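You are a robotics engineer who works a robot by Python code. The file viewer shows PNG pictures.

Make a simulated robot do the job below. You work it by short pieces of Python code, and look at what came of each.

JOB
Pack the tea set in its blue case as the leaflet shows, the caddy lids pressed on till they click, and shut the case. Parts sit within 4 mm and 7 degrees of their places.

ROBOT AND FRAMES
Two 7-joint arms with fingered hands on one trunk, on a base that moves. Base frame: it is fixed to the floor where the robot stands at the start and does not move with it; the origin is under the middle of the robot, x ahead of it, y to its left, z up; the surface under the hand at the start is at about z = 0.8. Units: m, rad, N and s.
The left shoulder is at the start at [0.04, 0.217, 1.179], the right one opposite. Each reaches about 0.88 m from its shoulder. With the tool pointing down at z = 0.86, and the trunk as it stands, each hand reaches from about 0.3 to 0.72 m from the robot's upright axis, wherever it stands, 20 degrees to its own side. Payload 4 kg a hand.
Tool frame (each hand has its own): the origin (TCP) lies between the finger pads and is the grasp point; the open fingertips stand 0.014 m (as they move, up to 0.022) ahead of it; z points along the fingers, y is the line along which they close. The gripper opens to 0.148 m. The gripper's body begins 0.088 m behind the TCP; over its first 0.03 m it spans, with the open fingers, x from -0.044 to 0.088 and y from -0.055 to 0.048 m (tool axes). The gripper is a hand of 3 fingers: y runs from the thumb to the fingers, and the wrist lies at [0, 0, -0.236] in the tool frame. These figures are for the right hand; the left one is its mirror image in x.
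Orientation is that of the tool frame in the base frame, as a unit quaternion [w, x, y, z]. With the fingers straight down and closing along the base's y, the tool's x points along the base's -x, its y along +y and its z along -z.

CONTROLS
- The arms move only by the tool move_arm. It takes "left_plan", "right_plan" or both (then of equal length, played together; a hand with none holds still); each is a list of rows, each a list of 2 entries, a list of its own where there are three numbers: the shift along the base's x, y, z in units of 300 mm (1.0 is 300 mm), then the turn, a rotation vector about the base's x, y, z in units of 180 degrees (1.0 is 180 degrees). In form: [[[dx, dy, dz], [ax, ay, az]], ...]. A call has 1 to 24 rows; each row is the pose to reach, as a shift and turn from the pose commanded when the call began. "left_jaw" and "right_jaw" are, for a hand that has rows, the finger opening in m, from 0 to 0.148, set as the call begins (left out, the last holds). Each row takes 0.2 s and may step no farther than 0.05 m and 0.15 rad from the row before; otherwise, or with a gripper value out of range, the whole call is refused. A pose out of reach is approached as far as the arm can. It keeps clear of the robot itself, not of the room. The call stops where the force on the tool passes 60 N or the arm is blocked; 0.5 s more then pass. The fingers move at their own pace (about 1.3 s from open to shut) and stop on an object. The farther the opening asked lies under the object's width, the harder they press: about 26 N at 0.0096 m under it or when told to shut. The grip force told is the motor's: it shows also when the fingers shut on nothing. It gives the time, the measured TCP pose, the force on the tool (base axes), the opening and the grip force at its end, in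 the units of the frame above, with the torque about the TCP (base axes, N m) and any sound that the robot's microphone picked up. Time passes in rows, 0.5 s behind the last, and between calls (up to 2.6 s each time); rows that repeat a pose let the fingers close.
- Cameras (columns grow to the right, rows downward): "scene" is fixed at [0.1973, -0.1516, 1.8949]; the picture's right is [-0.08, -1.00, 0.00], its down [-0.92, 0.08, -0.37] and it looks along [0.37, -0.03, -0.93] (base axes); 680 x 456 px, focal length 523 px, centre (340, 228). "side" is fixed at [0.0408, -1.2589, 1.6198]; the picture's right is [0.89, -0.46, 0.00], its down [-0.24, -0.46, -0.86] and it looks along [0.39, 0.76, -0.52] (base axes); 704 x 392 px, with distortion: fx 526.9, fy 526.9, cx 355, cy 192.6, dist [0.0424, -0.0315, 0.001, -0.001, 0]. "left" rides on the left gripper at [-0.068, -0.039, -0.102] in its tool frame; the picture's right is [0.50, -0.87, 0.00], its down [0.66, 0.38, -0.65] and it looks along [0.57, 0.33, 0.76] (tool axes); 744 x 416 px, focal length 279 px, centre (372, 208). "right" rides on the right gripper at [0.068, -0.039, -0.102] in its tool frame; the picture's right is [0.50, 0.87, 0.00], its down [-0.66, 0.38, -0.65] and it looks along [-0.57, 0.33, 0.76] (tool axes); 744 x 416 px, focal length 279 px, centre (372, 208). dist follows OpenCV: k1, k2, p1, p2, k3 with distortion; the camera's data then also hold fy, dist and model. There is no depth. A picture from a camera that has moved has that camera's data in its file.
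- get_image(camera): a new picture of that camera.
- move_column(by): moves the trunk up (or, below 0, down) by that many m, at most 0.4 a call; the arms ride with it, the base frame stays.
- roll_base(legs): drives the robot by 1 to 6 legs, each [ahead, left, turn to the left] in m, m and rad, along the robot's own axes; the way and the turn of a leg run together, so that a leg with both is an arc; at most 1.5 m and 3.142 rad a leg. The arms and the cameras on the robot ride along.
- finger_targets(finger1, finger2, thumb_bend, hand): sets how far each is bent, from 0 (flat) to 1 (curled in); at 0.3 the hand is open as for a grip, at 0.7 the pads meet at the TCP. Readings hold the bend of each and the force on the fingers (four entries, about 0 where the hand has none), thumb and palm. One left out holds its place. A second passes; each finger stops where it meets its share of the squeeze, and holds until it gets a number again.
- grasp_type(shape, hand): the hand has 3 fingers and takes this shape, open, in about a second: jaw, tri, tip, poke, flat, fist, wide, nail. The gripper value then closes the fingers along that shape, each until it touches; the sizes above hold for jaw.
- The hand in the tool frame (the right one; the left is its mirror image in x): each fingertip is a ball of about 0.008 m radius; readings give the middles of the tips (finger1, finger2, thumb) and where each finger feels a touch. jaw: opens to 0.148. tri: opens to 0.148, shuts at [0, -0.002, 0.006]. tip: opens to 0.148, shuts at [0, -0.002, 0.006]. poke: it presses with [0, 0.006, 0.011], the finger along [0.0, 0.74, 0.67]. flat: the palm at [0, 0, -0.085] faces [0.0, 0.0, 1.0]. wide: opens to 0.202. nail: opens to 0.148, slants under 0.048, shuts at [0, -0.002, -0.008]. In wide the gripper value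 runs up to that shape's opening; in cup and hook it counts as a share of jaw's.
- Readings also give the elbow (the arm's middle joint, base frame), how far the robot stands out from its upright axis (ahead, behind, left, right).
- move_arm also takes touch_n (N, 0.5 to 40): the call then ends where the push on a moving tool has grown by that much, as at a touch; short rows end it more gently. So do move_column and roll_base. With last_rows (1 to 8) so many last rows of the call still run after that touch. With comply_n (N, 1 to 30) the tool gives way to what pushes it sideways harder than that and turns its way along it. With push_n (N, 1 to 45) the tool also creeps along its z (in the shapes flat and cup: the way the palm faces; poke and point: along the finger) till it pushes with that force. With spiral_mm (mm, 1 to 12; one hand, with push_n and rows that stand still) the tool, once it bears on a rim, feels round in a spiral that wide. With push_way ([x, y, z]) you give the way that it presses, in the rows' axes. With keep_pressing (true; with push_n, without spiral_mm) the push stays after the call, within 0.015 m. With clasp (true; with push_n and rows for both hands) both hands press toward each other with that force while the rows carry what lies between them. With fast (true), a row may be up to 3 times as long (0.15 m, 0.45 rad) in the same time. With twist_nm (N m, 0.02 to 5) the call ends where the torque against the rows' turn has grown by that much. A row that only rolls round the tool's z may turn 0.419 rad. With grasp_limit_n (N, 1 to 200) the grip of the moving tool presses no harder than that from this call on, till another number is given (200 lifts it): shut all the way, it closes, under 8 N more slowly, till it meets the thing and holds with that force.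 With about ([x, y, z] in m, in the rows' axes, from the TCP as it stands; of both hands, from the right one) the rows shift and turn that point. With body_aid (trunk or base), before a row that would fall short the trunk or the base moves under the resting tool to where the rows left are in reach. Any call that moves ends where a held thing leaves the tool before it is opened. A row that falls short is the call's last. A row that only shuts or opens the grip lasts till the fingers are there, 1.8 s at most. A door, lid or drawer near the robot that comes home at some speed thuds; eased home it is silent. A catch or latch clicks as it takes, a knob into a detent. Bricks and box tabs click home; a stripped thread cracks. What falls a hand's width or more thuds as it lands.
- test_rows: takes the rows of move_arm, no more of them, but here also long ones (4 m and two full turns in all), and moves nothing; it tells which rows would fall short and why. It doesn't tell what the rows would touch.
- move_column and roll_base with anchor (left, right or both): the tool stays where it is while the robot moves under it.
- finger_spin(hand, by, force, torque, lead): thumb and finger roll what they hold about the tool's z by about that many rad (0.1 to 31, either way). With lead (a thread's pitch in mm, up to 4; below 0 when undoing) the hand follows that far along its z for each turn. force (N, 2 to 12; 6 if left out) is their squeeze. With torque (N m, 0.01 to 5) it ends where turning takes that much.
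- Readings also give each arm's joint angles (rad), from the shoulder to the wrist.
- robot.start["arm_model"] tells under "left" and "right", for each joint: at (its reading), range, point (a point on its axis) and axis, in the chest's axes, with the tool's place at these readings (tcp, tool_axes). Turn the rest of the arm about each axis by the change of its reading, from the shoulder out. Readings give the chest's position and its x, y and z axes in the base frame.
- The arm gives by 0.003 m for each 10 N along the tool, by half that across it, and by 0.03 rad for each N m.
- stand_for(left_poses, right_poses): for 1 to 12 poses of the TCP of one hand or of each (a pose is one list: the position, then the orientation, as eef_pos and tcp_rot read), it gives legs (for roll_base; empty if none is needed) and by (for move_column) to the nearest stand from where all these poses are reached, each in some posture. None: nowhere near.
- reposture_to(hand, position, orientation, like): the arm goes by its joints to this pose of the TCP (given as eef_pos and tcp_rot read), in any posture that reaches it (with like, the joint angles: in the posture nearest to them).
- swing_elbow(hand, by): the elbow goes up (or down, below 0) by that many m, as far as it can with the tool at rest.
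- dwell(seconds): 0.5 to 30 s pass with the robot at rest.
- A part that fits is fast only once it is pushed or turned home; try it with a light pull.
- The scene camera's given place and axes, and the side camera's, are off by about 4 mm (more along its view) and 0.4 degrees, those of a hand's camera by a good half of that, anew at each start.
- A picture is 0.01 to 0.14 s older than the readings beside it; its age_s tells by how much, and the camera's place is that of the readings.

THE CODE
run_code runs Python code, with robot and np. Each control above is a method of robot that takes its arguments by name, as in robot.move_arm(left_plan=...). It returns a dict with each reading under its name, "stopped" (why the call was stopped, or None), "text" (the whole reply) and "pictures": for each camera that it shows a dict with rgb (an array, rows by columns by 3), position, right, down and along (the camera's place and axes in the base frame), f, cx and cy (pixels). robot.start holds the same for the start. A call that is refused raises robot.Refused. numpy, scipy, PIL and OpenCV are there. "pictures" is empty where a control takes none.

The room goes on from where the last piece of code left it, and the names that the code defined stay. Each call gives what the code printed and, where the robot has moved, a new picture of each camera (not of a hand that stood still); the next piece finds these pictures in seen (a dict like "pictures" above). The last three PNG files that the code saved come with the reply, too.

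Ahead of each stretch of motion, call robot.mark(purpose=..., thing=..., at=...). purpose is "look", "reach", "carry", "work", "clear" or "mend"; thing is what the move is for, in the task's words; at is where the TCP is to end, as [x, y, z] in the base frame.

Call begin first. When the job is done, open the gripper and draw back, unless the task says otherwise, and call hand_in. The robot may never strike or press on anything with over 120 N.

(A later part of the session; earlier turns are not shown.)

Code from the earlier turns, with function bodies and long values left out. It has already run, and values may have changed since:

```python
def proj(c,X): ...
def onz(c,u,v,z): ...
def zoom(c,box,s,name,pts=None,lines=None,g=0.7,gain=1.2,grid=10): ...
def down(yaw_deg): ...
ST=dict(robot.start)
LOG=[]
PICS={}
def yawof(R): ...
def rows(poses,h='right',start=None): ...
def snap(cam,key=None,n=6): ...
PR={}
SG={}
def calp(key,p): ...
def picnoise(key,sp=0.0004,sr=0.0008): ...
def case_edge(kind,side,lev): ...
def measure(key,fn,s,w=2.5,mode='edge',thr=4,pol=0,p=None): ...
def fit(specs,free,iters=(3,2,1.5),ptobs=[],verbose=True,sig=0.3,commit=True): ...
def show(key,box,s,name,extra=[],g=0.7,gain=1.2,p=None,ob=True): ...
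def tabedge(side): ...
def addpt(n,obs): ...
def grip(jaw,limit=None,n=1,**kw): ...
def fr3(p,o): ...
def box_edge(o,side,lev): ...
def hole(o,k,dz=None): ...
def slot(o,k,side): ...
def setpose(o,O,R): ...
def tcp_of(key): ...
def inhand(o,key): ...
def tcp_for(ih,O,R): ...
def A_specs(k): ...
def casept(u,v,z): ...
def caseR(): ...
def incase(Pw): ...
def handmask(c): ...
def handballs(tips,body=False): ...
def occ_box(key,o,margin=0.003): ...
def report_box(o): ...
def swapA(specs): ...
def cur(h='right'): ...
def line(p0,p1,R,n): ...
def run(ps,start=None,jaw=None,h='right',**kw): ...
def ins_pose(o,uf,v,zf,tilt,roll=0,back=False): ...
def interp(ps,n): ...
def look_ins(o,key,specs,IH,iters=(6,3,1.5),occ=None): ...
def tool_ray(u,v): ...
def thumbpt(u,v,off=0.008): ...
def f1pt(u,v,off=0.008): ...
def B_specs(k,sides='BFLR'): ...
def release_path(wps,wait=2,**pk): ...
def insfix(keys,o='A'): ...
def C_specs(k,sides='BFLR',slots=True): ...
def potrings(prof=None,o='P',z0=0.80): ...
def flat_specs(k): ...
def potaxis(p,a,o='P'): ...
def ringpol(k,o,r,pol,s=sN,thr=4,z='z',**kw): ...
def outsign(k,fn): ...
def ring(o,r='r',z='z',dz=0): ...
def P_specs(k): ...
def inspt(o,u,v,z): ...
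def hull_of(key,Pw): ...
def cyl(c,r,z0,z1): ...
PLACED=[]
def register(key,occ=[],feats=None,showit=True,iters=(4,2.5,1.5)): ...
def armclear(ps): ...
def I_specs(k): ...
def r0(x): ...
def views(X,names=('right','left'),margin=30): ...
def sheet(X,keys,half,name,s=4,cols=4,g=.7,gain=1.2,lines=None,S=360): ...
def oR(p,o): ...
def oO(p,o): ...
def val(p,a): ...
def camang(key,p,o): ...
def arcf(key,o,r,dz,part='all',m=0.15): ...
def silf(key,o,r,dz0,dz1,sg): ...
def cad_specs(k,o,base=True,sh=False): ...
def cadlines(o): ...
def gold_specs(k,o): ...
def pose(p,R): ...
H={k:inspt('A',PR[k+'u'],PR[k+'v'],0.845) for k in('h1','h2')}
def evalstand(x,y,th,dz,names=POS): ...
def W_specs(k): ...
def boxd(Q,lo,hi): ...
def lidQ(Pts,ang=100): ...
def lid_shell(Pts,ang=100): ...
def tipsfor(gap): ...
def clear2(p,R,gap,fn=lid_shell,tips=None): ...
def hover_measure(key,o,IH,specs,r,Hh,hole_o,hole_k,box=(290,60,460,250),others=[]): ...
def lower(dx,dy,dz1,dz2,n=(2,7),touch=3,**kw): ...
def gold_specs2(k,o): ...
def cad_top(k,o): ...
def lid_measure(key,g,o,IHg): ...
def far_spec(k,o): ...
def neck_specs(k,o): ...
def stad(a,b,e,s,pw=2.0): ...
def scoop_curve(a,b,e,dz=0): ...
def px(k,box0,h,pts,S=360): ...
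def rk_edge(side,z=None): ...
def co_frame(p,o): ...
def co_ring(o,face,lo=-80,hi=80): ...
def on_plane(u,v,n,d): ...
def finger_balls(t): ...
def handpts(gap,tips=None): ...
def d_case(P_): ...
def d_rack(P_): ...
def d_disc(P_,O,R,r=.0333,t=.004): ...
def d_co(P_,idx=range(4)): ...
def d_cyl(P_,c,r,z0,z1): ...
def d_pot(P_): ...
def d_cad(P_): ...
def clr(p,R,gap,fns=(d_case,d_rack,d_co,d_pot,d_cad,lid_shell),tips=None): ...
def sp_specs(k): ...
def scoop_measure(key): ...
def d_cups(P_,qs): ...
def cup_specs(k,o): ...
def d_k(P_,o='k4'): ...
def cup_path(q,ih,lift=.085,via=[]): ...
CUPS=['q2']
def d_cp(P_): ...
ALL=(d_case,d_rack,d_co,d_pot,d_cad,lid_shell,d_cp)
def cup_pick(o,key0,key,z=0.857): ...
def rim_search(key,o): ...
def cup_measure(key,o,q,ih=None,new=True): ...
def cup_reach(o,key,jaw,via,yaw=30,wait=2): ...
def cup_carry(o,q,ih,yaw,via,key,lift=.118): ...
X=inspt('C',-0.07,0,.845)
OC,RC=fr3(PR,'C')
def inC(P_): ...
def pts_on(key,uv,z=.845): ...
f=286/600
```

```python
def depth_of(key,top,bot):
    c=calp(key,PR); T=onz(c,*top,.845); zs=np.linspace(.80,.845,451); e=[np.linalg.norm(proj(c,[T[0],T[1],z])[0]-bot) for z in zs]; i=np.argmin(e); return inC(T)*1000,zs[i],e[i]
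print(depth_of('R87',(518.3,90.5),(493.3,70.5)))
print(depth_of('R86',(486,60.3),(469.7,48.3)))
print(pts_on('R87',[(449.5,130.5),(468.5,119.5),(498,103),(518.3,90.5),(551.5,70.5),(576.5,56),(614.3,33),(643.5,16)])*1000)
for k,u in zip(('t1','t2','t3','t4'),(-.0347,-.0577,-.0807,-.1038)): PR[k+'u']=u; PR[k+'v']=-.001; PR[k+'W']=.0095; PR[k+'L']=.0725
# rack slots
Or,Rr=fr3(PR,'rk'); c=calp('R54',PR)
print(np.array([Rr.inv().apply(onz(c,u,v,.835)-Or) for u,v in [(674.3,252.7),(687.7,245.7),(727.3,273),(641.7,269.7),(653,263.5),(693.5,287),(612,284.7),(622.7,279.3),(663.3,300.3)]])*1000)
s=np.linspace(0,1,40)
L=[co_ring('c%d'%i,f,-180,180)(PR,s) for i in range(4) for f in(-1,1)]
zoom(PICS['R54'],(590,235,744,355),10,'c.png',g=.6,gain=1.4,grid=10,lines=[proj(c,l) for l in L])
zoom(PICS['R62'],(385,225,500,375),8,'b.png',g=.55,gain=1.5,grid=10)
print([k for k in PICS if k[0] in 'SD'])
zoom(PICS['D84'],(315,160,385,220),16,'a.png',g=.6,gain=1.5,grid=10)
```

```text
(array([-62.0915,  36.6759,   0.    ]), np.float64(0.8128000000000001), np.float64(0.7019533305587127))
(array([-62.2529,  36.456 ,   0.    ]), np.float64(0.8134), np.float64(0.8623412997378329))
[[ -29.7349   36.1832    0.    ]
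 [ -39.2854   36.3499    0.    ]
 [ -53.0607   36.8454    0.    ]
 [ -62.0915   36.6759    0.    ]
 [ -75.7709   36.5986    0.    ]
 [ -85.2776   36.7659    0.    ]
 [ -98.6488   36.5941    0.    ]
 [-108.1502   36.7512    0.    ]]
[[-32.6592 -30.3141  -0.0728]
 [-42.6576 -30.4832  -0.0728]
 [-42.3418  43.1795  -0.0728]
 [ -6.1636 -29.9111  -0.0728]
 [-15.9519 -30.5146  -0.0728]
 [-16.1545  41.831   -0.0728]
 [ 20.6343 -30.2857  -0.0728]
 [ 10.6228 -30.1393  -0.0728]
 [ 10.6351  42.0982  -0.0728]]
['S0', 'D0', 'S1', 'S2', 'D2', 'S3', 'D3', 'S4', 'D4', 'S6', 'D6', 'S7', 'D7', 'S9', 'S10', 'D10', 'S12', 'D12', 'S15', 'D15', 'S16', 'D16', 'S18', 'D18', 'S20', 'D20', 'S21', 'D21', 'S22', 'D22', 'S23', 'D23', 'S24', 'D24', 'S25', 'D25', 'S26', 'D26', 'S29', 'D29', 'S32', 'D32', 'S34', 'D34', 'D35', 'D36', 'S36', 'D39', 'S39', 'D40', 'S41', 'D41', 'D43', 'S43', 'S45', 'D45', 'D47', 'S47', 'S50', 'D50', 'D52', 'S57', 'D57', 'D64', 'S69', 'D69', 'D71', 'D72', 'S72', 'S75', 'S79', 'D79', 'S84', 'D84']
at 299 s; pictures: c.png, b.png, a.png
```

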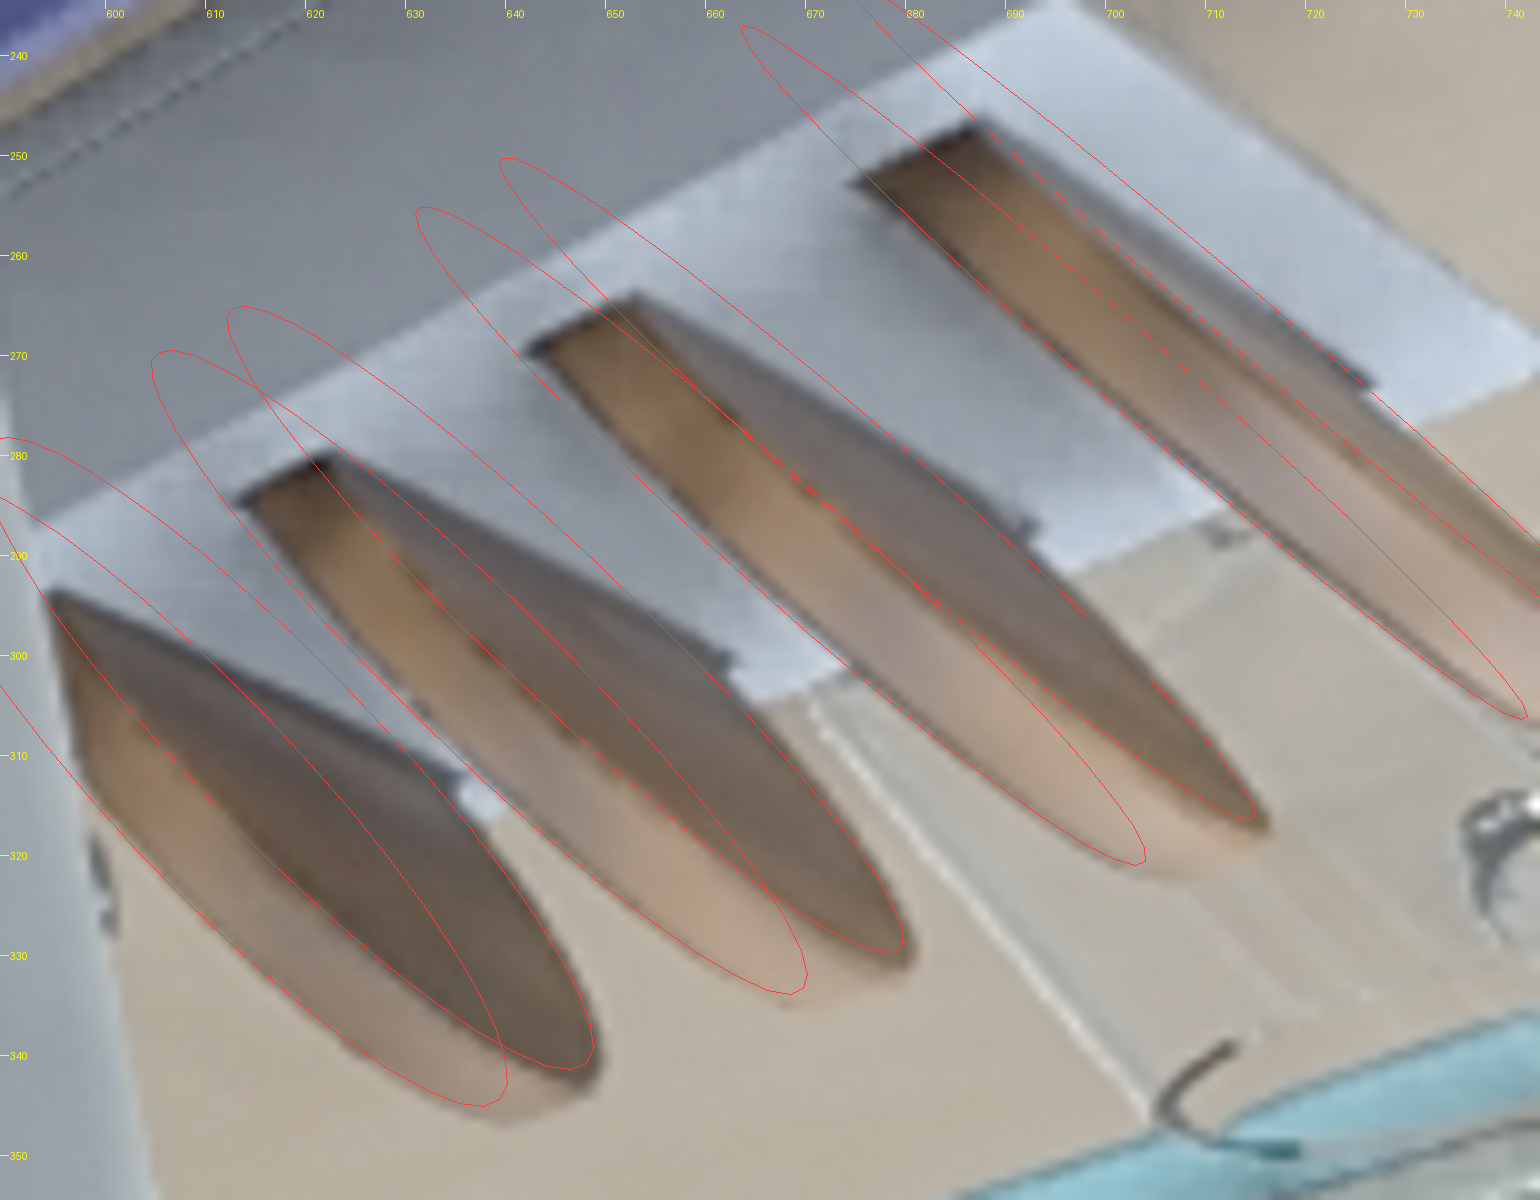

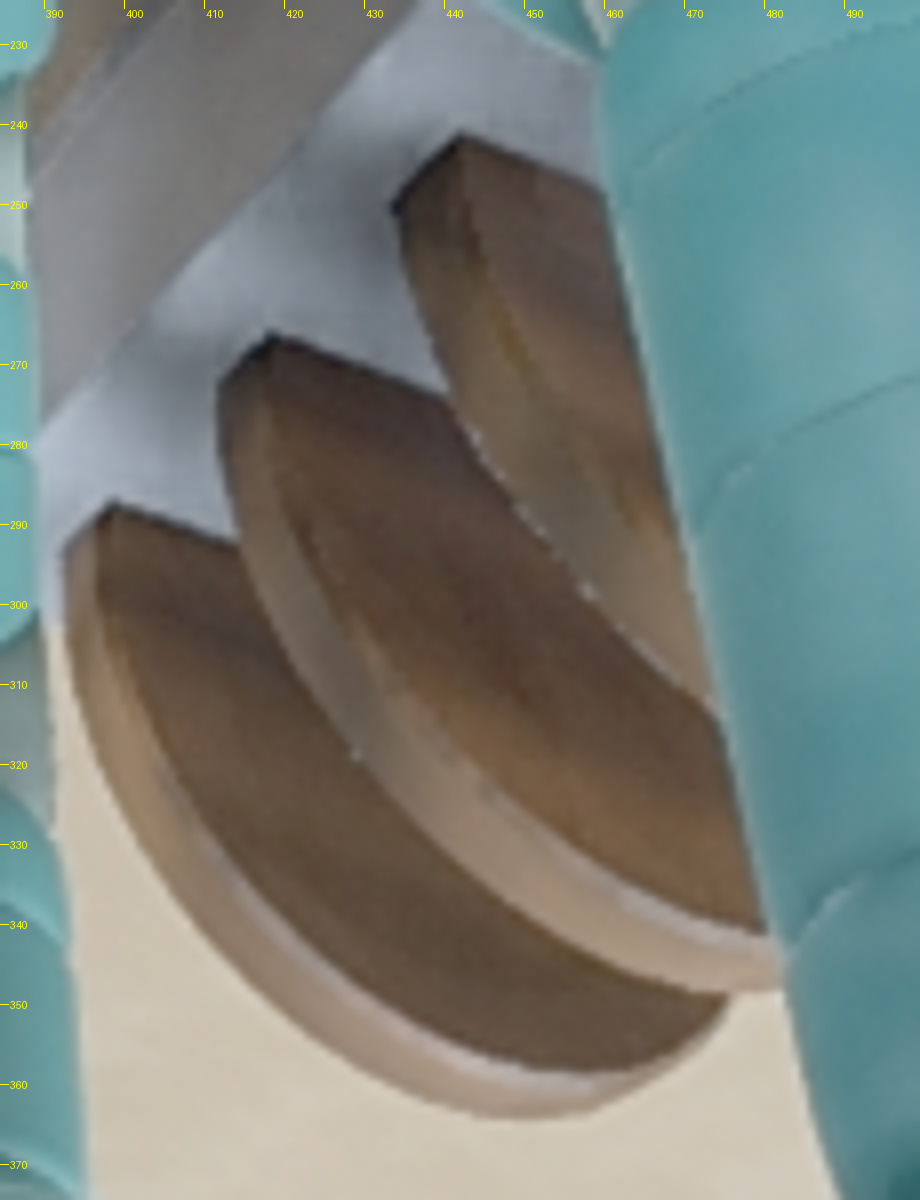

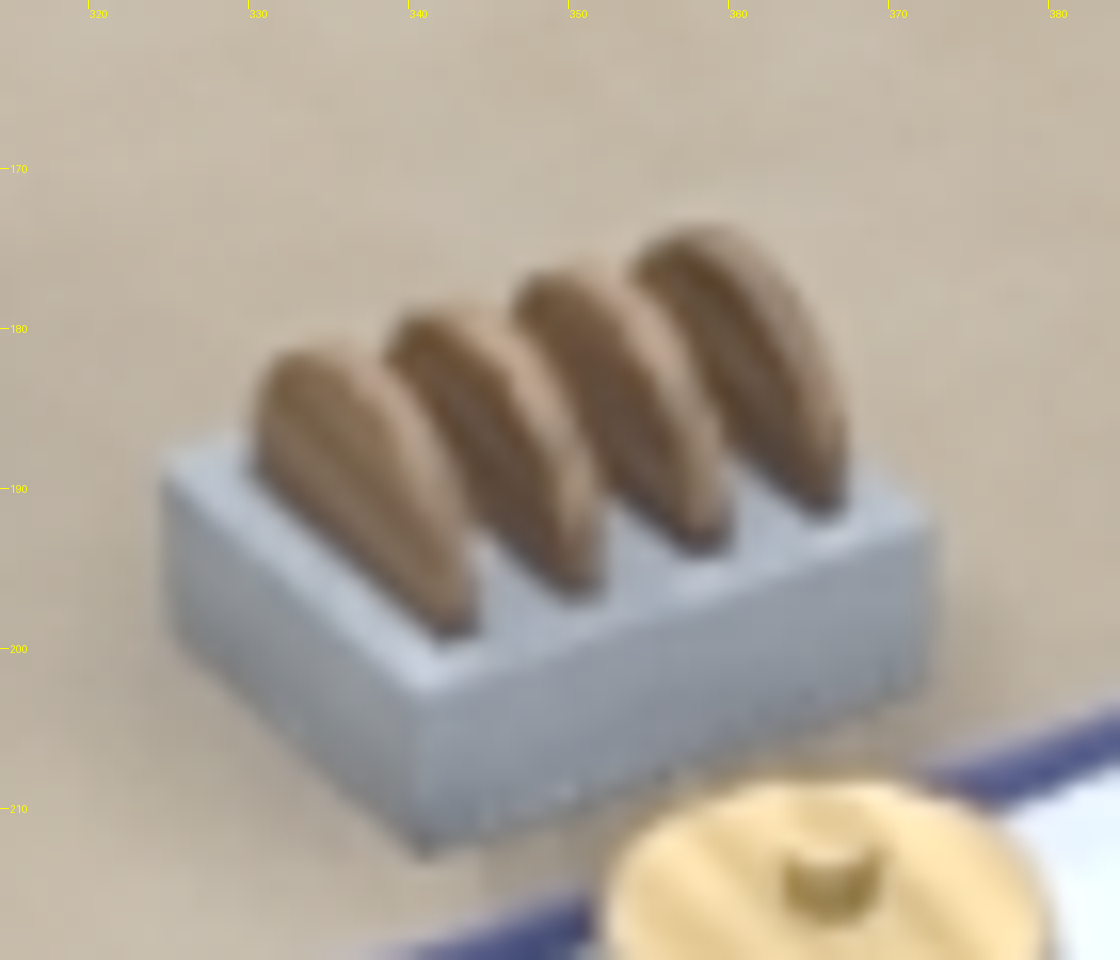

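```python
for l in LOG:
    if l.get('right_grasp_force',0)>2 and l.get('right_finger_gap',1)<0.034:
        print(l['time_s'],np.round(l['right_eef_pos'],3),l['right_finger_gap'],l['right_grasp_force'],l['right_fingertips'],l['right_finger forces'],l.get('right_touch'))
print([k for k in ST]); print(ST.get('right_finger bends'), ST.get('right_finger_bend'))
```

```text
77.8 [0.479 0.052 0.832] 0.0207 7.5 [[0.0312, 0.0179, 0.0101], [-0.0313, 0.0193, 0.0092], [0.0004, 0.0016, 0.0009]] [4.5, 4.6, 0.1, 0.0, 6.3, 0.1] [[0.0258, 0.0156, 0.01], [-0.0262, 0.0147, 0.0105], [-0.0003, 0.0086, 0.0007]]
78.8 [0.479 0.052 0.832] 0.0213 2.9 [[0.029, 0.0144, 0.0095], [-0.0304, 0.0152, 0.0101], [-0.0007, -0.0056, 0.0044]] [3.1, 2.8, 0.0, 0.0, 0.2, 0.1] [[0.0231, 0.0113, 0.0102], [-0.025, 0.0118, 0.0104], None]
79.8 [0.479 0.052 0.832] 0.0197 5.4 [[0.0293, 0.0136, 0.01], [-0.0304, 0.0152, 0.0101], [-0.0003, -0.0047, 0.007]] [4.9, 4.6, 0.0, 0.0, 1.4, 0.1] [[0.024, 0.0118, 0.0095], [-0.0245, 0.0117, 0.0101], [0.0007, 0.0009, 0.0074]]
80.5 [0.479 0.052 0.832] 0.0079 21.6 [[0.0281, 0.0129, 0.0085], [-0.0278, 0.0143, 0.009], [-0.0006, -0.0033, 0.006]] [26.8, 26.6, 0.0, 0.0, 23.6, 0.0] [[0.024, 0.0104, 0.0094], [-0.0241, 0.0124, 0.0089], [0.0002, 0.0019, 0.0062]]
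81.9 [0.482 0.05  0.858] 0.0082 21.9 [[0.0281, 0.0129, 0.0085], [-0.0278, 0.0143, 0.009], [-0.0006, -0.0033, 0.006]] [27.2, 27.0, 0.1, 0.0, 24.2, 0.1] [[0.0244, 0.0116, 0.0088], [-0.0239, 0.0117, 0.0082], [-0.0006, 0.0007, 0.0068]]
87.4 [ 0.614 -0.529  0.903] 0.0084 22.1 [[0.0285, 0.0137, 0.0094], [-0.0278, 0.0143, 0.009], [-0.0006, -0.0033, 0.006]] [28.4, 28.0, 0.0, 0.0, 22.0, 0.1] [[0.0241, 0.0118, 0.0086], [-0.0231, 0.0137, 0.009], [-0.0008, 0.0017, 0.0066]]
90.9 [ 0.614 -0.53   0.866] 0.0086 22.2 [[0.0269, 0.0142, 0.0092], [-0.0278, 0.0143, 0.009], [-0.0006, -0.0033, 0.006]] [29.4, 28.6, 0.0, 0.0, 21.3, 0.1] [[0.0244, 0.0117, 0.0081], [-0.0243, 0.0131, 0.0091], [0.0001, 0.0028, 0.0067]]
93.0 [ 0.616 -0.531  0.835] 0.009 22.0 [[0.0269, 0.0142, 0.0092], [-0.0278, 0.0143, 0.009], [-0.0006, -0.0033, 0.006]] [30.3, 29.0, 0.0, 0.1, 21.4, 0.0] [[0.0231, 0.0109, 0.0093], [-0.0244, 0.0133, 0.0097], [-0.0005, 0.0028, 0.0061]]
147.3 [ 0.341 -0.28   0.828] 0.0115 6.2 [[0.0107, 0.0062, 0.0059], [-0.0128, 0.0081, 0.0064], [0.0006, -0.0139, 0.0056]] [4.9, 5.8, 0.0, 0.0, 7.0, 0.0] [[0.0073, 0.0051, 0.0053], [-0.0089, 0.0046, 0.0053], [0.0, -0.0092, 0.0078]]
150.2 [ 0.567 -0.31   0.929] 0.0127 9.0 [[0.0101, 0.006, 0.0048], [-0.0132, 0.0073, 0.0064], [-0.0003, -0.0133, 0.0062]] [7.3, 8.8, 0.0, 0.0, 9.7, 0.0] [[0.0057, 0.0033, 0.0053], [-0.0091, 0.0035, 0.0055], [-0.0003, -0.0092, 0.0056]]
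152.7 [ 0.564 -0.311  0.904] 0.013 9.0 [[0.0101, 0.006, 0.0048], [-0.0119, 0.0064, 0.0051], [-0.0003, -0.0133, 0.0062]] [6.6, 8.9, 0.0, 0.0, 11.7, 0.1] [[0.0061, 0.0041, 0.0046], [-0.0094, 0.0043, 0.0058], [-0.0005, -0.01, 0.0071]]
218.4 [ 0.592 -0.196  0.849] 0.0078 5.5 [[0.0063, 0.0032, 0.0041], [-0.0074, 0.0037, 0.0045], [-0.0004, -0.0091, 0.0043]] [0.0, 0.0, 0.1, 0.1, 0.1, 0.0] None
228.0 [ 0.507 -0.172  0.818] 0.0339 8.6 [[0.0153, 0.0118, 0.0041], [-0.0148, 0.0113, 0.0025], [0.0007, -0.0257, 0.006]] [4.0, 3.8, 0.0, 0.1, 7.9, 0.0] [[0.0148, 0.0071, 0.008], [-0.0152, 0.0069, 0.0052], [-0.0004, -0.02, 0.0058]]
231.6 [ 0.506 -0.407  0.865] 0.0321 7.7 [[0.0151, 0.0118, 0.0046], [-0.0158, 0.0108, 0.004], [0.0, -0.0272, 0.0056]] [5.4, 5.3, 0.0, 0.0, 10.9, 0.0] [[0.0148, 0.0057, 0.0074], [-0.016, 0.0059, 0.0056], [0.0004, -0.0205, 0.0052]]
233.2 [ 0.504 -0.407  0.86 ] 0.0326 7.9 [[0.0151, 0.0118, 0.0046], [-0.0158, 0.0108, 0.004], [0.0003, -0.0267, 0.0054]] [5.6, 5.2, 0.0, 0.1, 12.1, 0.0] [[0.0149, 0.0059, 0.0069], [-0.0156, 0.0062, 0.006], [0.0, -0.0222, 0.0069]]
['stopped', 'text', 'time_s', 'left_eef_pos', 'left_tcp_rot', 'left_wrist_force', 'left_moment', 'left_finger_gap', 'left_grasp_force', 'left_shape', 'left_bend', 'left_finger forces', 'left_fingertips', 'left_joint angles', 'left_elbow', 'right_eef_pos', 'right_tcp_rot', 'right_wrist_force', 'right_moment', 'right_finger_gap', 'right_grasp_force', 'right_shape', 'right_bend', 'right_finger forces', 'right_fingertips', 'right_joint angles', 'right_elbow', 'trunk travel left (down, up)', 'robot x, y, heading', 'stands out', 'chest position', 'chest axes', 'pictures', 'arm_model', "left joints allow a turn about the tool's z of", "right joints allow a turn about the tool's z of", 'left_mean force', 'right_mean force',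 'right_touch', 'stopped in row 8 (right hand)', 'stopped in row 7 (right hand)', 'stopped in row 6 (right hand)', 'stopped in row 10 (right hand)', 'stopped in row 2 (right hand)', 'stopped in row 4 (right hand)', 'stopped in row 9 (right hand)', 'heard', 'stopped in row 5 (right hand)']
None None
at 299 s; pictures: none, as the robot has not moved
```

```python
PLACED.append(cyl(H['q4'],.0265,.845,.872)); CUPS.append('q4')
nK=np.array([np.cos(.0863),np.sin(.0863),0]); tK=np.array([-np.sin(.0863),np.cos(.0863),0])
def co_at(o,z):
    O,R=co_frame(PR,o); up=R.apply([0,0,1]); return O+up*(z-O[2])/up[2]
G=co_at('c3',.865)-nK*.003; print(G)
p0,R0=cur(); Rq=down(95)
wps=[(p0+[0,0,0.075],R0,0.035),([0.575,-0.30,0.96],down(66),0.08),([G[0]-.012,G[1]-.02,0.945],Rq,0.03),([G[0],G[1],0.903],Rq)]
ps=release_path(wps,wait=2,v0=0.25); print(len(ps))
for p,R in ps: print(p.round(3),round(yawof(R)),clr(p,R,0.053,ALL))
print(robot.test_rows(right_plan=rows(ps))['text']); print(armclear(ps))
```

```text
[ 0.6569 -0.1005  0.865 ]
16
[ 0.593 -0.484  0.868] 29 {'d_case': 61.0, 'd_rack': 283.7, 'd_co': 290.9, 'd_pot': 87.6, 'd_cad': 17.1, 'lid_shell': 81.6, 'd_cp': -1.6}
[ 0.593 -0.484  0.868] 29 {'d_case': 61.1, 'd_rack': 283.7, 'd_co': 291.0, 'd_pot': 87.7, 'd_cad': 17.2, 'lid_shell': 81.7, 'd_cp': -1.6}
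[ 0.593 -0.484  0.88 ] 29 {'d_case': 65.5, 'd_rack': 287.2, 'd_co': 293.8, 'd_pot': 92.2, 'd_cad': 19.1, 'lid_shell': 84.8, 'd_cp': -1.1}
[ 0.593 -0.484  0.905] 29 {'d_case': 76.1, 'd_rack': 295.8, 'd_co': 300.9, 'd_pot': 99.2, 'd_cad': 25.1, 'lid_shell': 92.7, 'd_cp': 20.1}
[ 0.592 -0.471  0.939] 31 {'d_case': 107.4, 'd_rack': 297.1, 'd_co': 299.4, 'd_pot': 99.9, 'd_cad': 42.2, 'lid_shell': 110.2, 'd_cp': 52.4}
[ 0.588 -0.433  0.947] 39 {'d_case': 116.2, 'd_rack': 263.7, 'd_co': 265.8, 'd_pot': 69.9, 'd_cad': 47.8, 'lid_shell': 105.5, 'd_cp': 61.3}
[ 0.584 -0.395  0.951] 47 {'d_case': 116.7, 'd_rack': 229.2, 'd_co': 232.4, 'd_pot': 49.3, 'd_cad': 51.6, 'lid_shell': 105.7, 'd_cp': 74.9}
[ 0.581 -0.357  0.954] 54 {'d_case': 112.2, 'd_rack': 196.8, 'd_co': 197.9, 'd_pot': 37.8, 'd_cad': 56.8, 'lid_shell': 106.9, 'd_cp': 103.0}
[ 0.582 -0.317  0.956] 62 {'d_case': 93.9, 'd_rack': 165.8, 'd_co': 163.5, 'd_pot': 41.5, 'd_cad': 75.8, 'lid_shell': 101.7, 'd_cp': 139.1}
[ 0.589 -0.275  0.956] 70 {'d_case': 87.8, 'd_rack': 137.5, 'd_co': 129.6, 'd_pot': 38.0, 'd_cad': 100.9, 'lid_shell': 75.9, 'd_cp': 172.1}
[ 0.601 -0.233  0.954] 77 {'d_case': 85.8, 'd_rack': 115.4, 'd_co': 99.5, 'd_pot': 50.9, 'd_cad': 131.0, 'lid_shell': 40.9, 'd_cp': 204.5}
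[ 0.616 -0.193  0.951] 83 {'d_case': 84.9, 'd_rack': 102.2, 'd_co': 75.6, 'd_pot': 69.8, 'd_cad': 164.5, 'lid_shell': 35.9, 'd_cp': 238.1}
[ 0.632 -0.153  0.948] 90 {'d_case': 96.1, 'd_rack': 98.1, 'd_co': 59.2, 'd_pot': 102.5, 'd_cad': 196.6, 'lid_shell': 26.6, 'd_cp': 268.2}
[ 0.646 -0.12   0.936] 94 {'d_case': 107.2, 'd_rack': 86.2, 'd_co': 46.4, 'd_pot': 129.4, 'd_cad': 215.4, 'lid_shell': 28.6, 'd_cp': 289.4}
[ 0.653 -0.106  0.915] 95 {'d_case': 106.2, 'd_rack': 65.5, 'd_co': 29.1, 'd_pot': 131.7, 'd_cad': 219.2, 'lid_shell': 38.1, 'd_cp': 294.4}
[ 0.657 -0.1    0.903] 95 {'d_case': 106.0, 'd_rack': 53.3, 'd_co': 20.1, 'd_pot': 132.2, 'd_cad': 220.6, 'lid_shell': 43.1, 'd_cp': 296.3}
every row is in reach
right fingertips at the last pose, as now bent (base frame): [[0.644, -0.128, 0.896], [0.639, -0.075, 0.896], [0.687, -0.098, 0.896]]
[0.0239 0.0607]
at 299 s; pictures: scene, side
```

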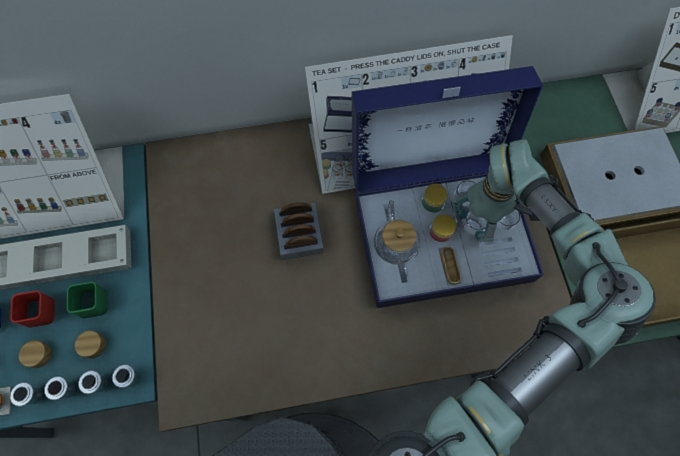

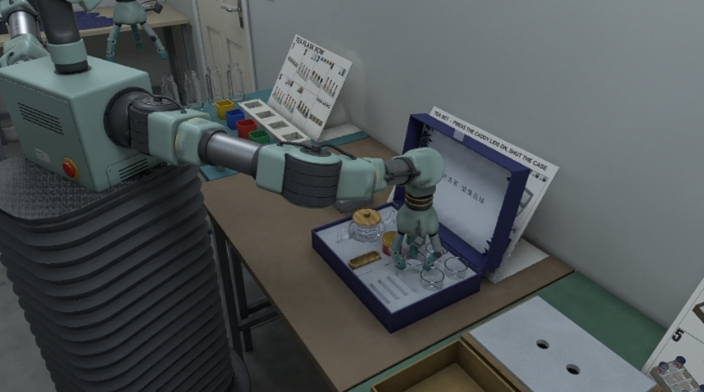

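```python
wps=[(p0+[0,0,0.075],R0,0.035),([0.57,-0.28,0.96],down(68),0.08),([G[0]-.016,G[1]-.008,0.94],Rq,0.03),([G[0],G[1],0.901],Rq)]
ps=release_path(wps,wait=2,v0=0.25); print(len(ps),[min(clr(p,R,0.053,ALL).values()) for p,R in ps],armclear(ps))
robot.mark(purpose='reach',thing='coaster',at=[float(G[0]),float(G[1]),0.871])
r=run(ps,jaw=0.053)
c=snap('right','R88',8); picnoise('R88'); PICS['R88']['mask']=handmask(c)
s=snap('scene','S88',6); snap('side','D88',6); zoom(s,(360,170,560,320),6,'b.png',grid=20)
L=[co_ring('c%d'%i,f,-100,100)(PR,np.linspace(0,1,40)) for i in range(4) for f in(-1,1)]
zoom(c,(270,20,570,260),5,'a.png',grid=20,lines=[proj(calp('R88',PR),l) for l in L])
zoom(c,(270,20,570,260),5,'c.png',grid=20)
```

```text
16 [-1.6, -1.6, -1.1, 20.0, 42.0, 47.5, 47.5, 36.0, 40.4, 39.3, 48.0, 45.7, 34.8, 36.4, 28.9, 18.4] [0.0313 0.0602]
t 304.2 stopped: None | pos [ 0.6569 -0.1014  0.9015] yaw 95.1 z [ 0.003  0.    -1.   ] F [0.4, 0.3, 0.5] M [0.0, 0.01, -0.04] gap 0.0514 grip 0.0 ff [0.0, 0.0, 0.1, 0.0, 0.0, 0.1]
   q [ 1.46  0.84 -1.53  1.38 -2.21  1.82  0.38] tips [[0.0288, 0.017, 0.006], [-0.0306, 0.0168, 0.0059], [0.0, -0.0343, 0.006]]
   >> right joints allow a turn about the tool's z of: [2.967, -3.491]
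at 304 s; pictures: scene, right, side, b.png, a.png, c.png
```

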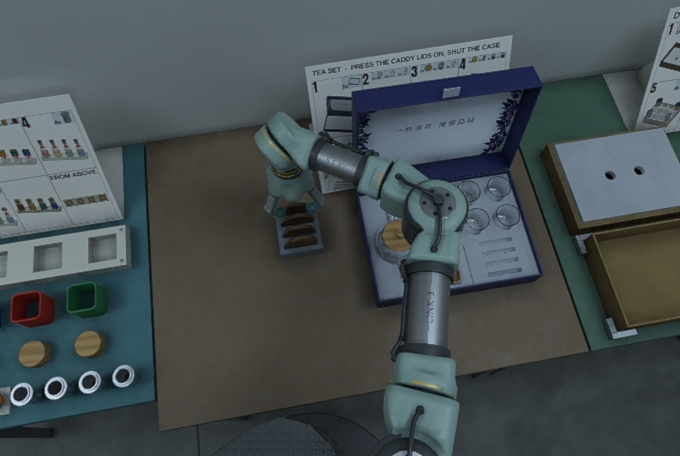

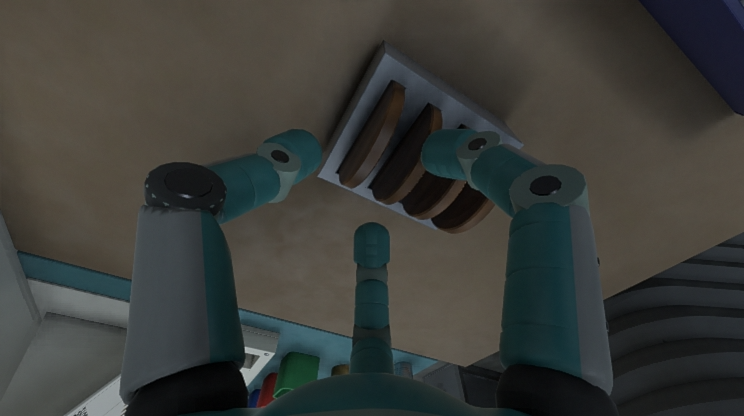

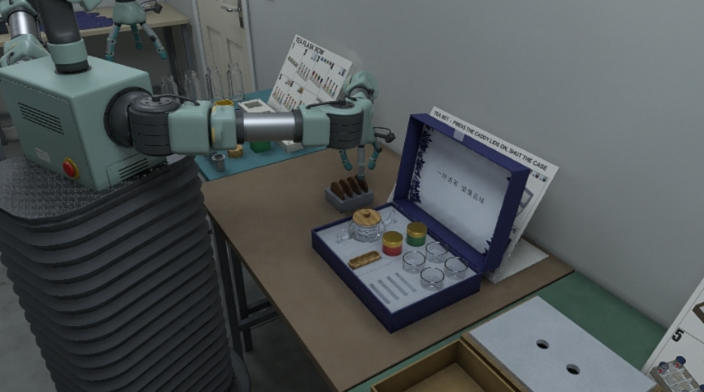

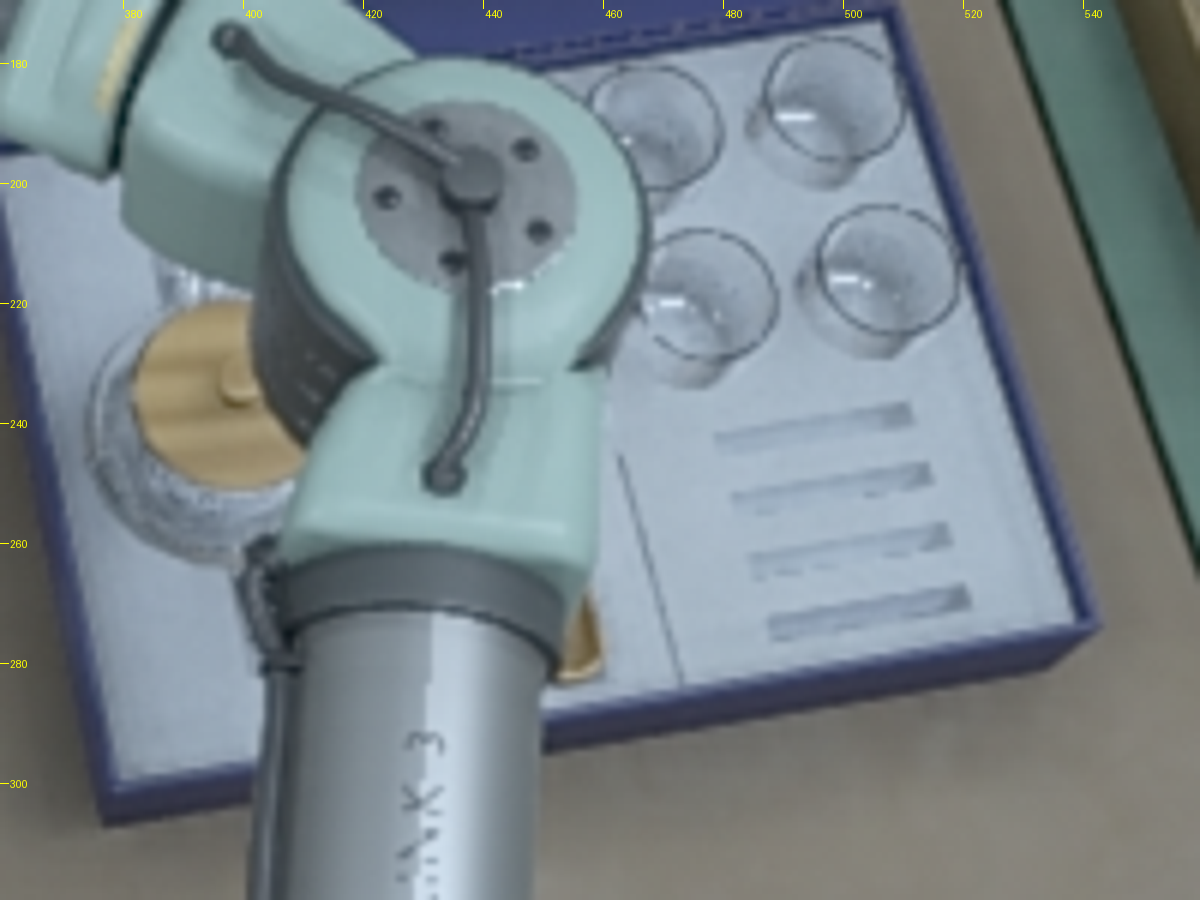

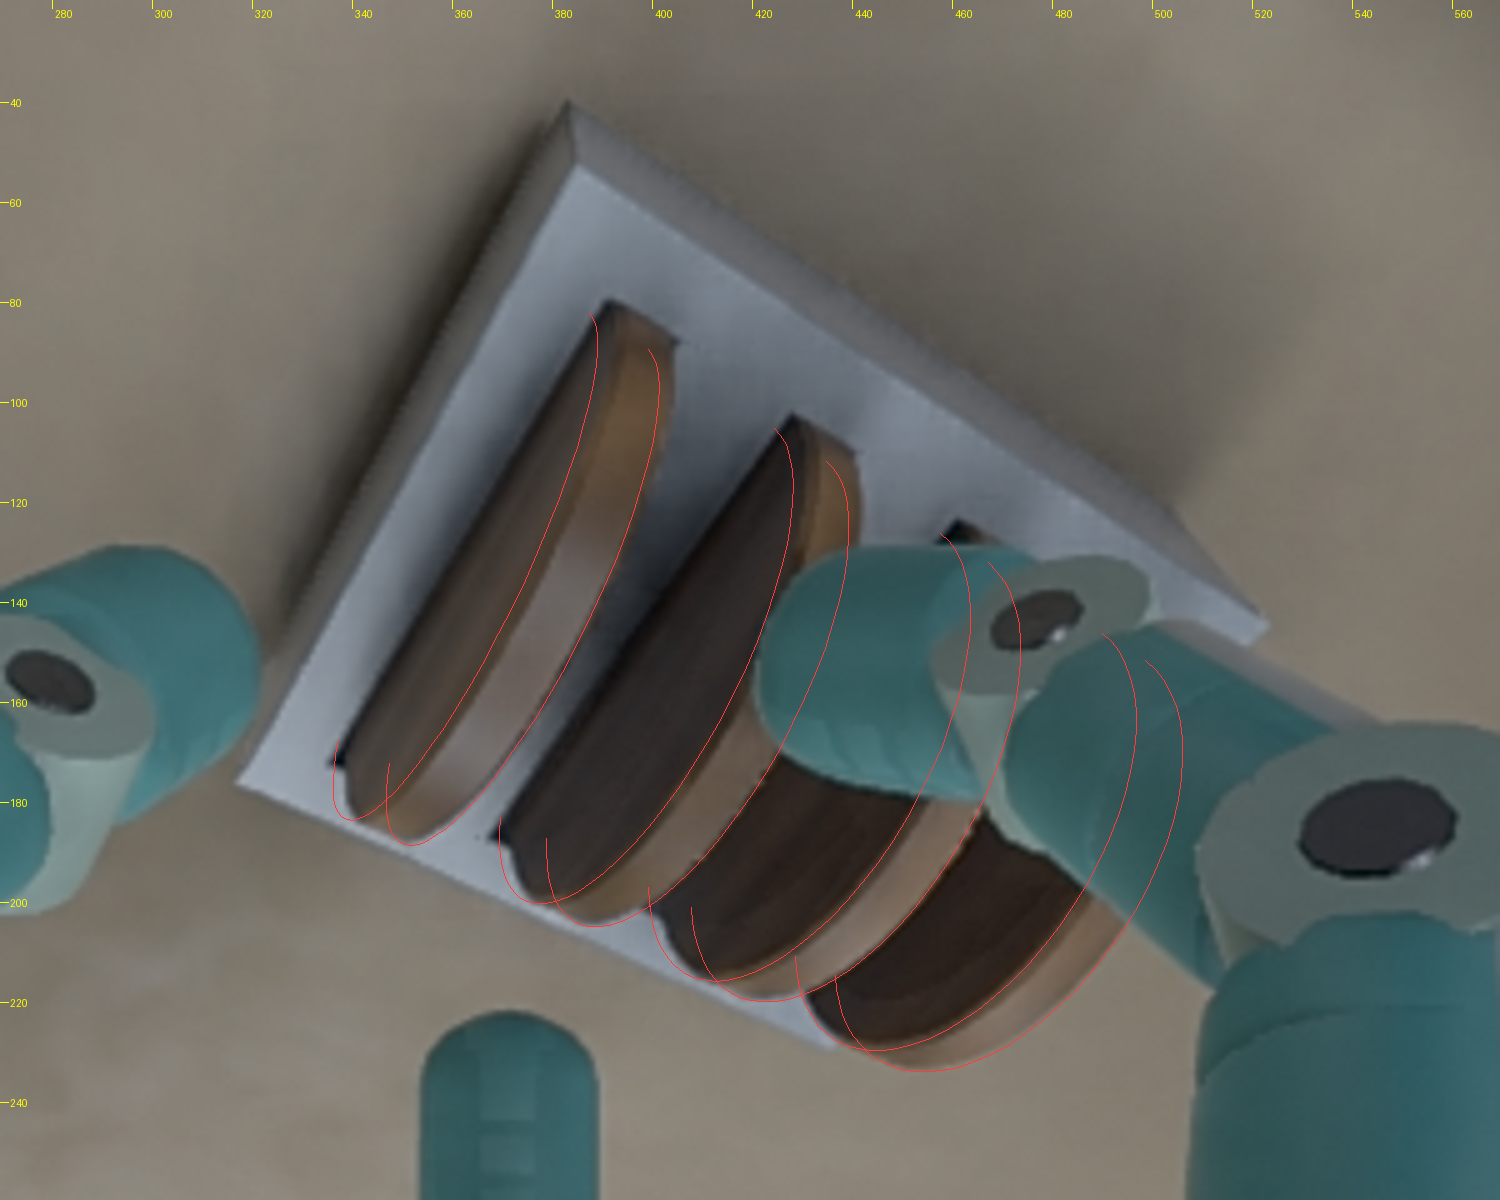

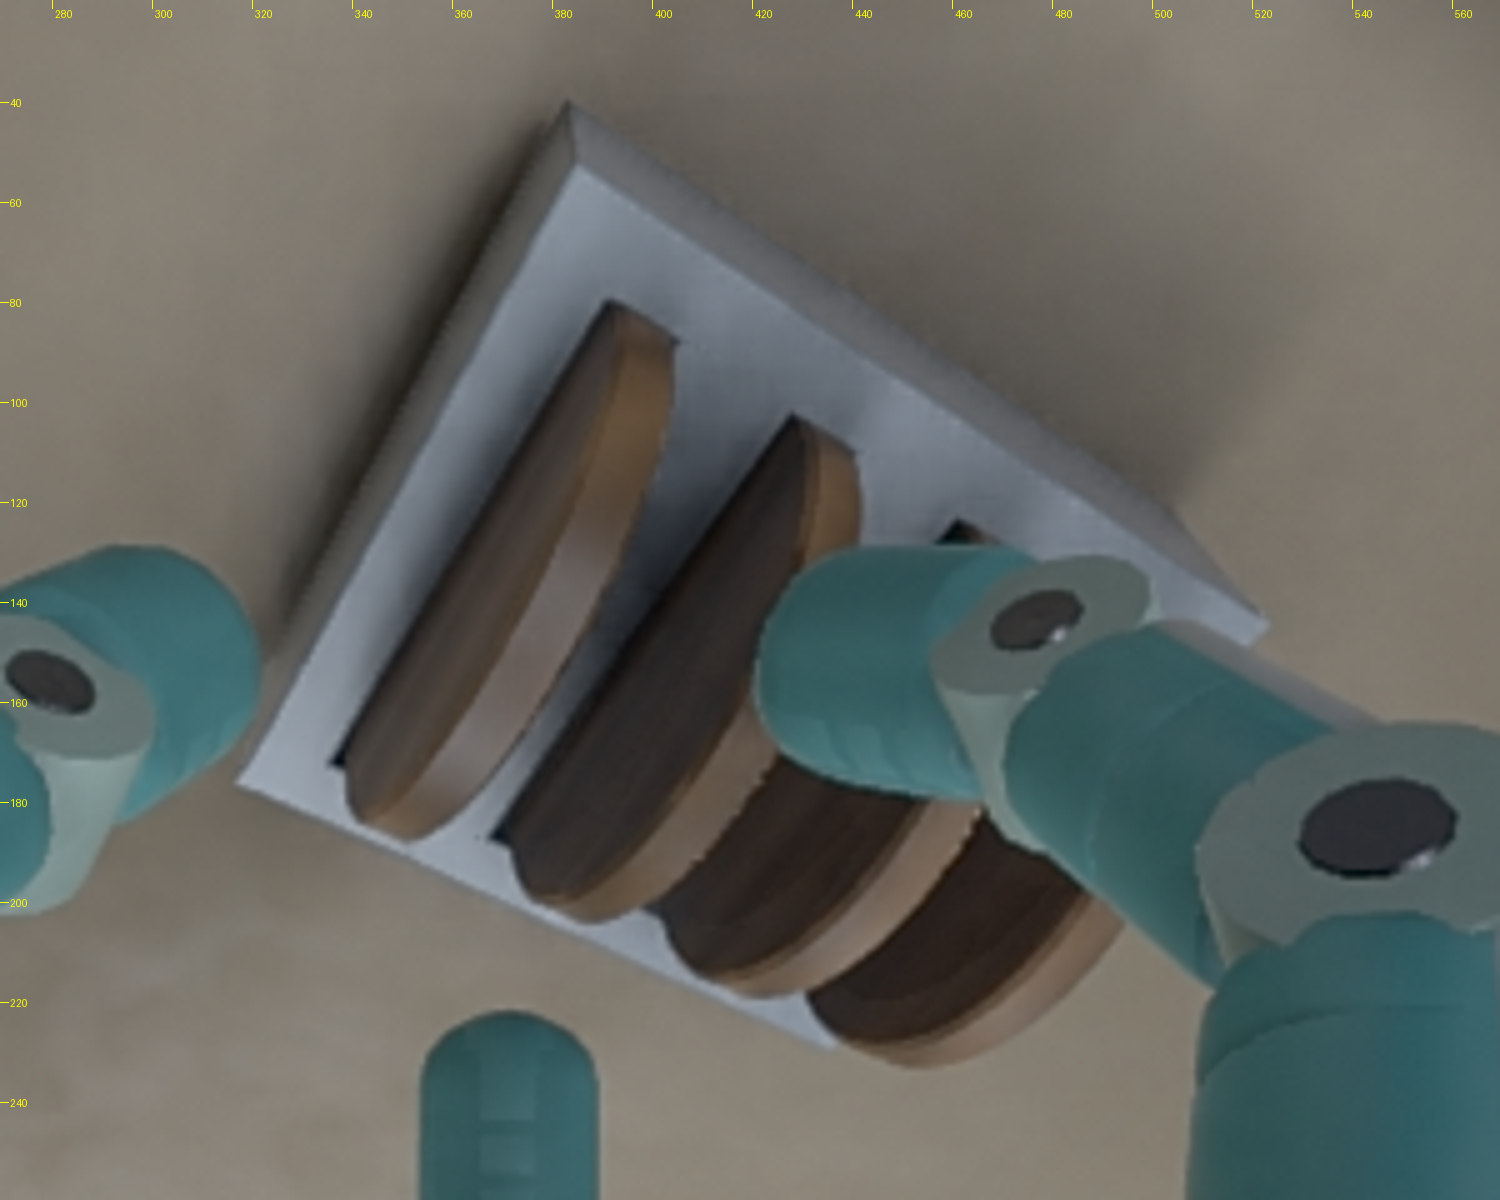

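```python
def co_arcs(key,o,zmin=None,m=8):
    cam=calp(key,PR)['position']; O,R=co_frame(PR,o); q=R.inv().apply(cam-O); near=1 if q[0]>0 else -1
    a0=np.degrees(np.arctan2(q[1],q[2])); h=np.degrees(np.arccos(min(PR['coR']/np.hypot(q[1],q[2]),.99)))
    lim=180 if zmin is None else np.degrees(np.arccos(np.clip((zmin-O[2])/PR['coR'],-1,1)))
    out=[('far',-near,max(a0-h+m,-lim),min(a0+h-m,lim))]
    if zmin is None: out.append(('near',near,a0+h+m,a0+360-h-m))
    else:
        if lim-(a0+h+m)>8: out.append(('n1',near,a0+h+m,lim))
        if (a0-h-m)+lim>8: out.append(('n2',near,-lim,a0-h-m))
    return out
def co_specs(key,o,zmin=None,thr=4,**kw):
    return [(key,o+l,co_ring(o,f,a,b),np.linspace(0,1,max(4,int((b-a)/4))),dict(thr=thr,**kw)) for l,f,a,b in co_arcs(key,o,zmin)]
for k in ('R88','R54','R62'): print(k,co_arcs(k,'c3',.838))
print({k:SG.get(k) for k in ('coR','coT','c3x','c3y','c3z','c3a','c3t')})
```

```text
R88 [('far', -1, np.float64(-94.82283173819275), np.float64(47.15601655974859)), ('n1', 1, np.float64(63.15601655974859), np.float64(97.52653330336932))]
R54 [('far', 1, np.float64(-97.52653330336932), np.float64(10.598539518772824)), ('n1', -1, np.float64(26.598539518772824), np.float64(97.52653330336932))]
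R62 [('far', 1, np.float64(-97.52653330336932), np.float64(26.095679276627536)), ('n1', -1, np.float64(42.095679276627536), np.float64(97.52653330336932))]
{'coR': None, 'coT': None, 'c3x': None, 'c3y': None, 'c3z': None, 'c3a': (np.float64(0.08625698845778444), 0.02), 'c3t': (0, 0.05)}
at 304 s; pictures: none, as the robot has not moved
```

```python
def co_hull(o,g=.0005):
    O,R=co_frame(PR,o); an=np.linspace(0,2*np.pi,48)
    return np.vstack([O+R.apply(np.stack([f*(PR['coT']/2+g)*np.ones_like(an),(PR['coR']+g)*np.sin(an),(PR['coR']+g)*np.cos(an)],1)) for f in(-1,1)])
def co_views(key,os_,zmin=.838,others=None,thr=4):
    """specs for each coaster, with nearer ones masked"""
    sp=[]; cam=calp(key,PR)['position']; others=others or os_
    for o in os_:
        k=key+o+'_'; c=dict(PICS[key]); c.pop('mask',None); O,R=co_frame(PR,o); n=R.apply([1,0,0]); sc_=(cam-O)@n
        c['occ']=[hull_of(key,co_hull(q,.001)) for q in others if q!=o and 0<((oO(PR,q)-O)@n)/sc_<1]
        c['mask']=handmask(c); sp+=[(key,l,f,s,dict(kw,msk=c['mask'])) for _,l,f,s,kw in co_specs(key,o,zmin,thr)]
    return sp
_measure0=measure
def measure(key,fn,s,msk=None,**kw):
    if msk is None: return _measure0(key,fn,s,**kw)
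    old=PICS[key].get('mask'); PICS[key]['mask']=msk
    try: return _measure0(key,fn,s,**kw)
    finally:
        if old is None: PICS[key].pop('mask')
        else: PICS[key]['mask']=old
CO=['c0','c1','c2','c3']; keys=['R88','R54','R44','R62','R45']
for k in keys:
    if k+'_0' not in PR: picnoise(k)
    for i in range(6): SG[k+'_%d'%i]=(0,(0.0003 if k=='R88' else 0.0012) if i<3 else (0.0006 if k=='R88' else .002))
sp=sum([co_views(k,CO) for k in keys],[])+[(k,'rk'+sd,rk_edge(sd),np.linspace(.05,.95,20),dict(thr=5)) for k in ['R88'] for sd in 'BR']
free=['coR','coT']+[o+a for o in CO for a in 'xyzta']+[k+'_%d'%i for k in keys for i in range(6)]
fit(sp[:-2],free,iters=(3,2,1.5),verbose=2)
show('R88',(310,30,540,250),5,'a.png'); show('R54',(590,235,744,355),8,'b.png'); show('R62',(385,225,600,375),6,'c.png')
print(tcp_of('R88')[0],cur()[0])
```

```text
coR=0.0341(0.1), coT=0.0074(0.1), c0x=0.5822(0.4), c0y=-0.1081(0.4), c0z=0.8416(0.5), c0t=0.0001(4.7), c0a=0.0935(2.7), c1x=0.6079(0.4), c1y=-0.1059(0.4), c1z=0.8418(0.6), c1t=0.0026(3.8), c1a=0.0923(2.4), c2x=0.6337(0.4), c2y=-0.1037(0.4), c2z=0.8418(0.6), c2t=0.0034(3.9), c2a=0.0914(2.3), c3x=0.6595(0.3), c3y=-0.1015(0.4), c3z=0.8416(0.6), c3t=0.0030(4.7), c3a=0.0891(2.1)
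R88 c0far n15 -0.01/0.06; R88 c0n1 n3 0.10/0.09; R88 c1far n15 0.05/0.08; R88 c1n1 n6 -0.07/0.05; R88 c2far n24 0.03/0.19; R88 c2n1 n6 -0.11/0.09; R88 c3far n34 -0.08/0.38; R88 c3n1 n7 -0.09/0.11; R54 c0far n23 0.04/0.09; R54 c0n1 n5 -0.05/0.02; R54 c1far n26 -0.06/0.08; R54 c1n1 n16 0.01/0.04; R54 c2far n26 -0.02/0.09; R54 c2n1 n17 -0.02/0.05; R54 c3far n21 0.02/0.06; R54 c3n1 n17 -0.00/0.05; R44 c0far n14 0.04/0.05; R44 c1far n26 -0.07/0.05; R44 c1n1 n17 0.00/0.06; R44 c2far n25 -0.03/0.07; R44 c2n1 n17 0.01/0.09; R44 c3far n26 -0.00/0.07; R44 c3n1 n16 -0.03/0.06; R62 c0far n2 -0.86/0.28; R62 c0n1 n13 0.00/0.05; R62 c1far n15 0.14/0.26; R62 c2far n24 0.11/0.13; R62 c3far n30 -0.09/0.16; R45 c0far n18 -0.04/0.11; R45 c0n1 n8 0.01/0.13; R45 c1far n23 0.06/0.05; R45 c2far n27 -0.12/0.08; R45 c3far n32 0.05/0.12
[ 0.6561 -0.1016  0.8984] [ 0.6569 -0.1014  0.9015]
at 304 s; pictures: a.png, b.png, c.png
```

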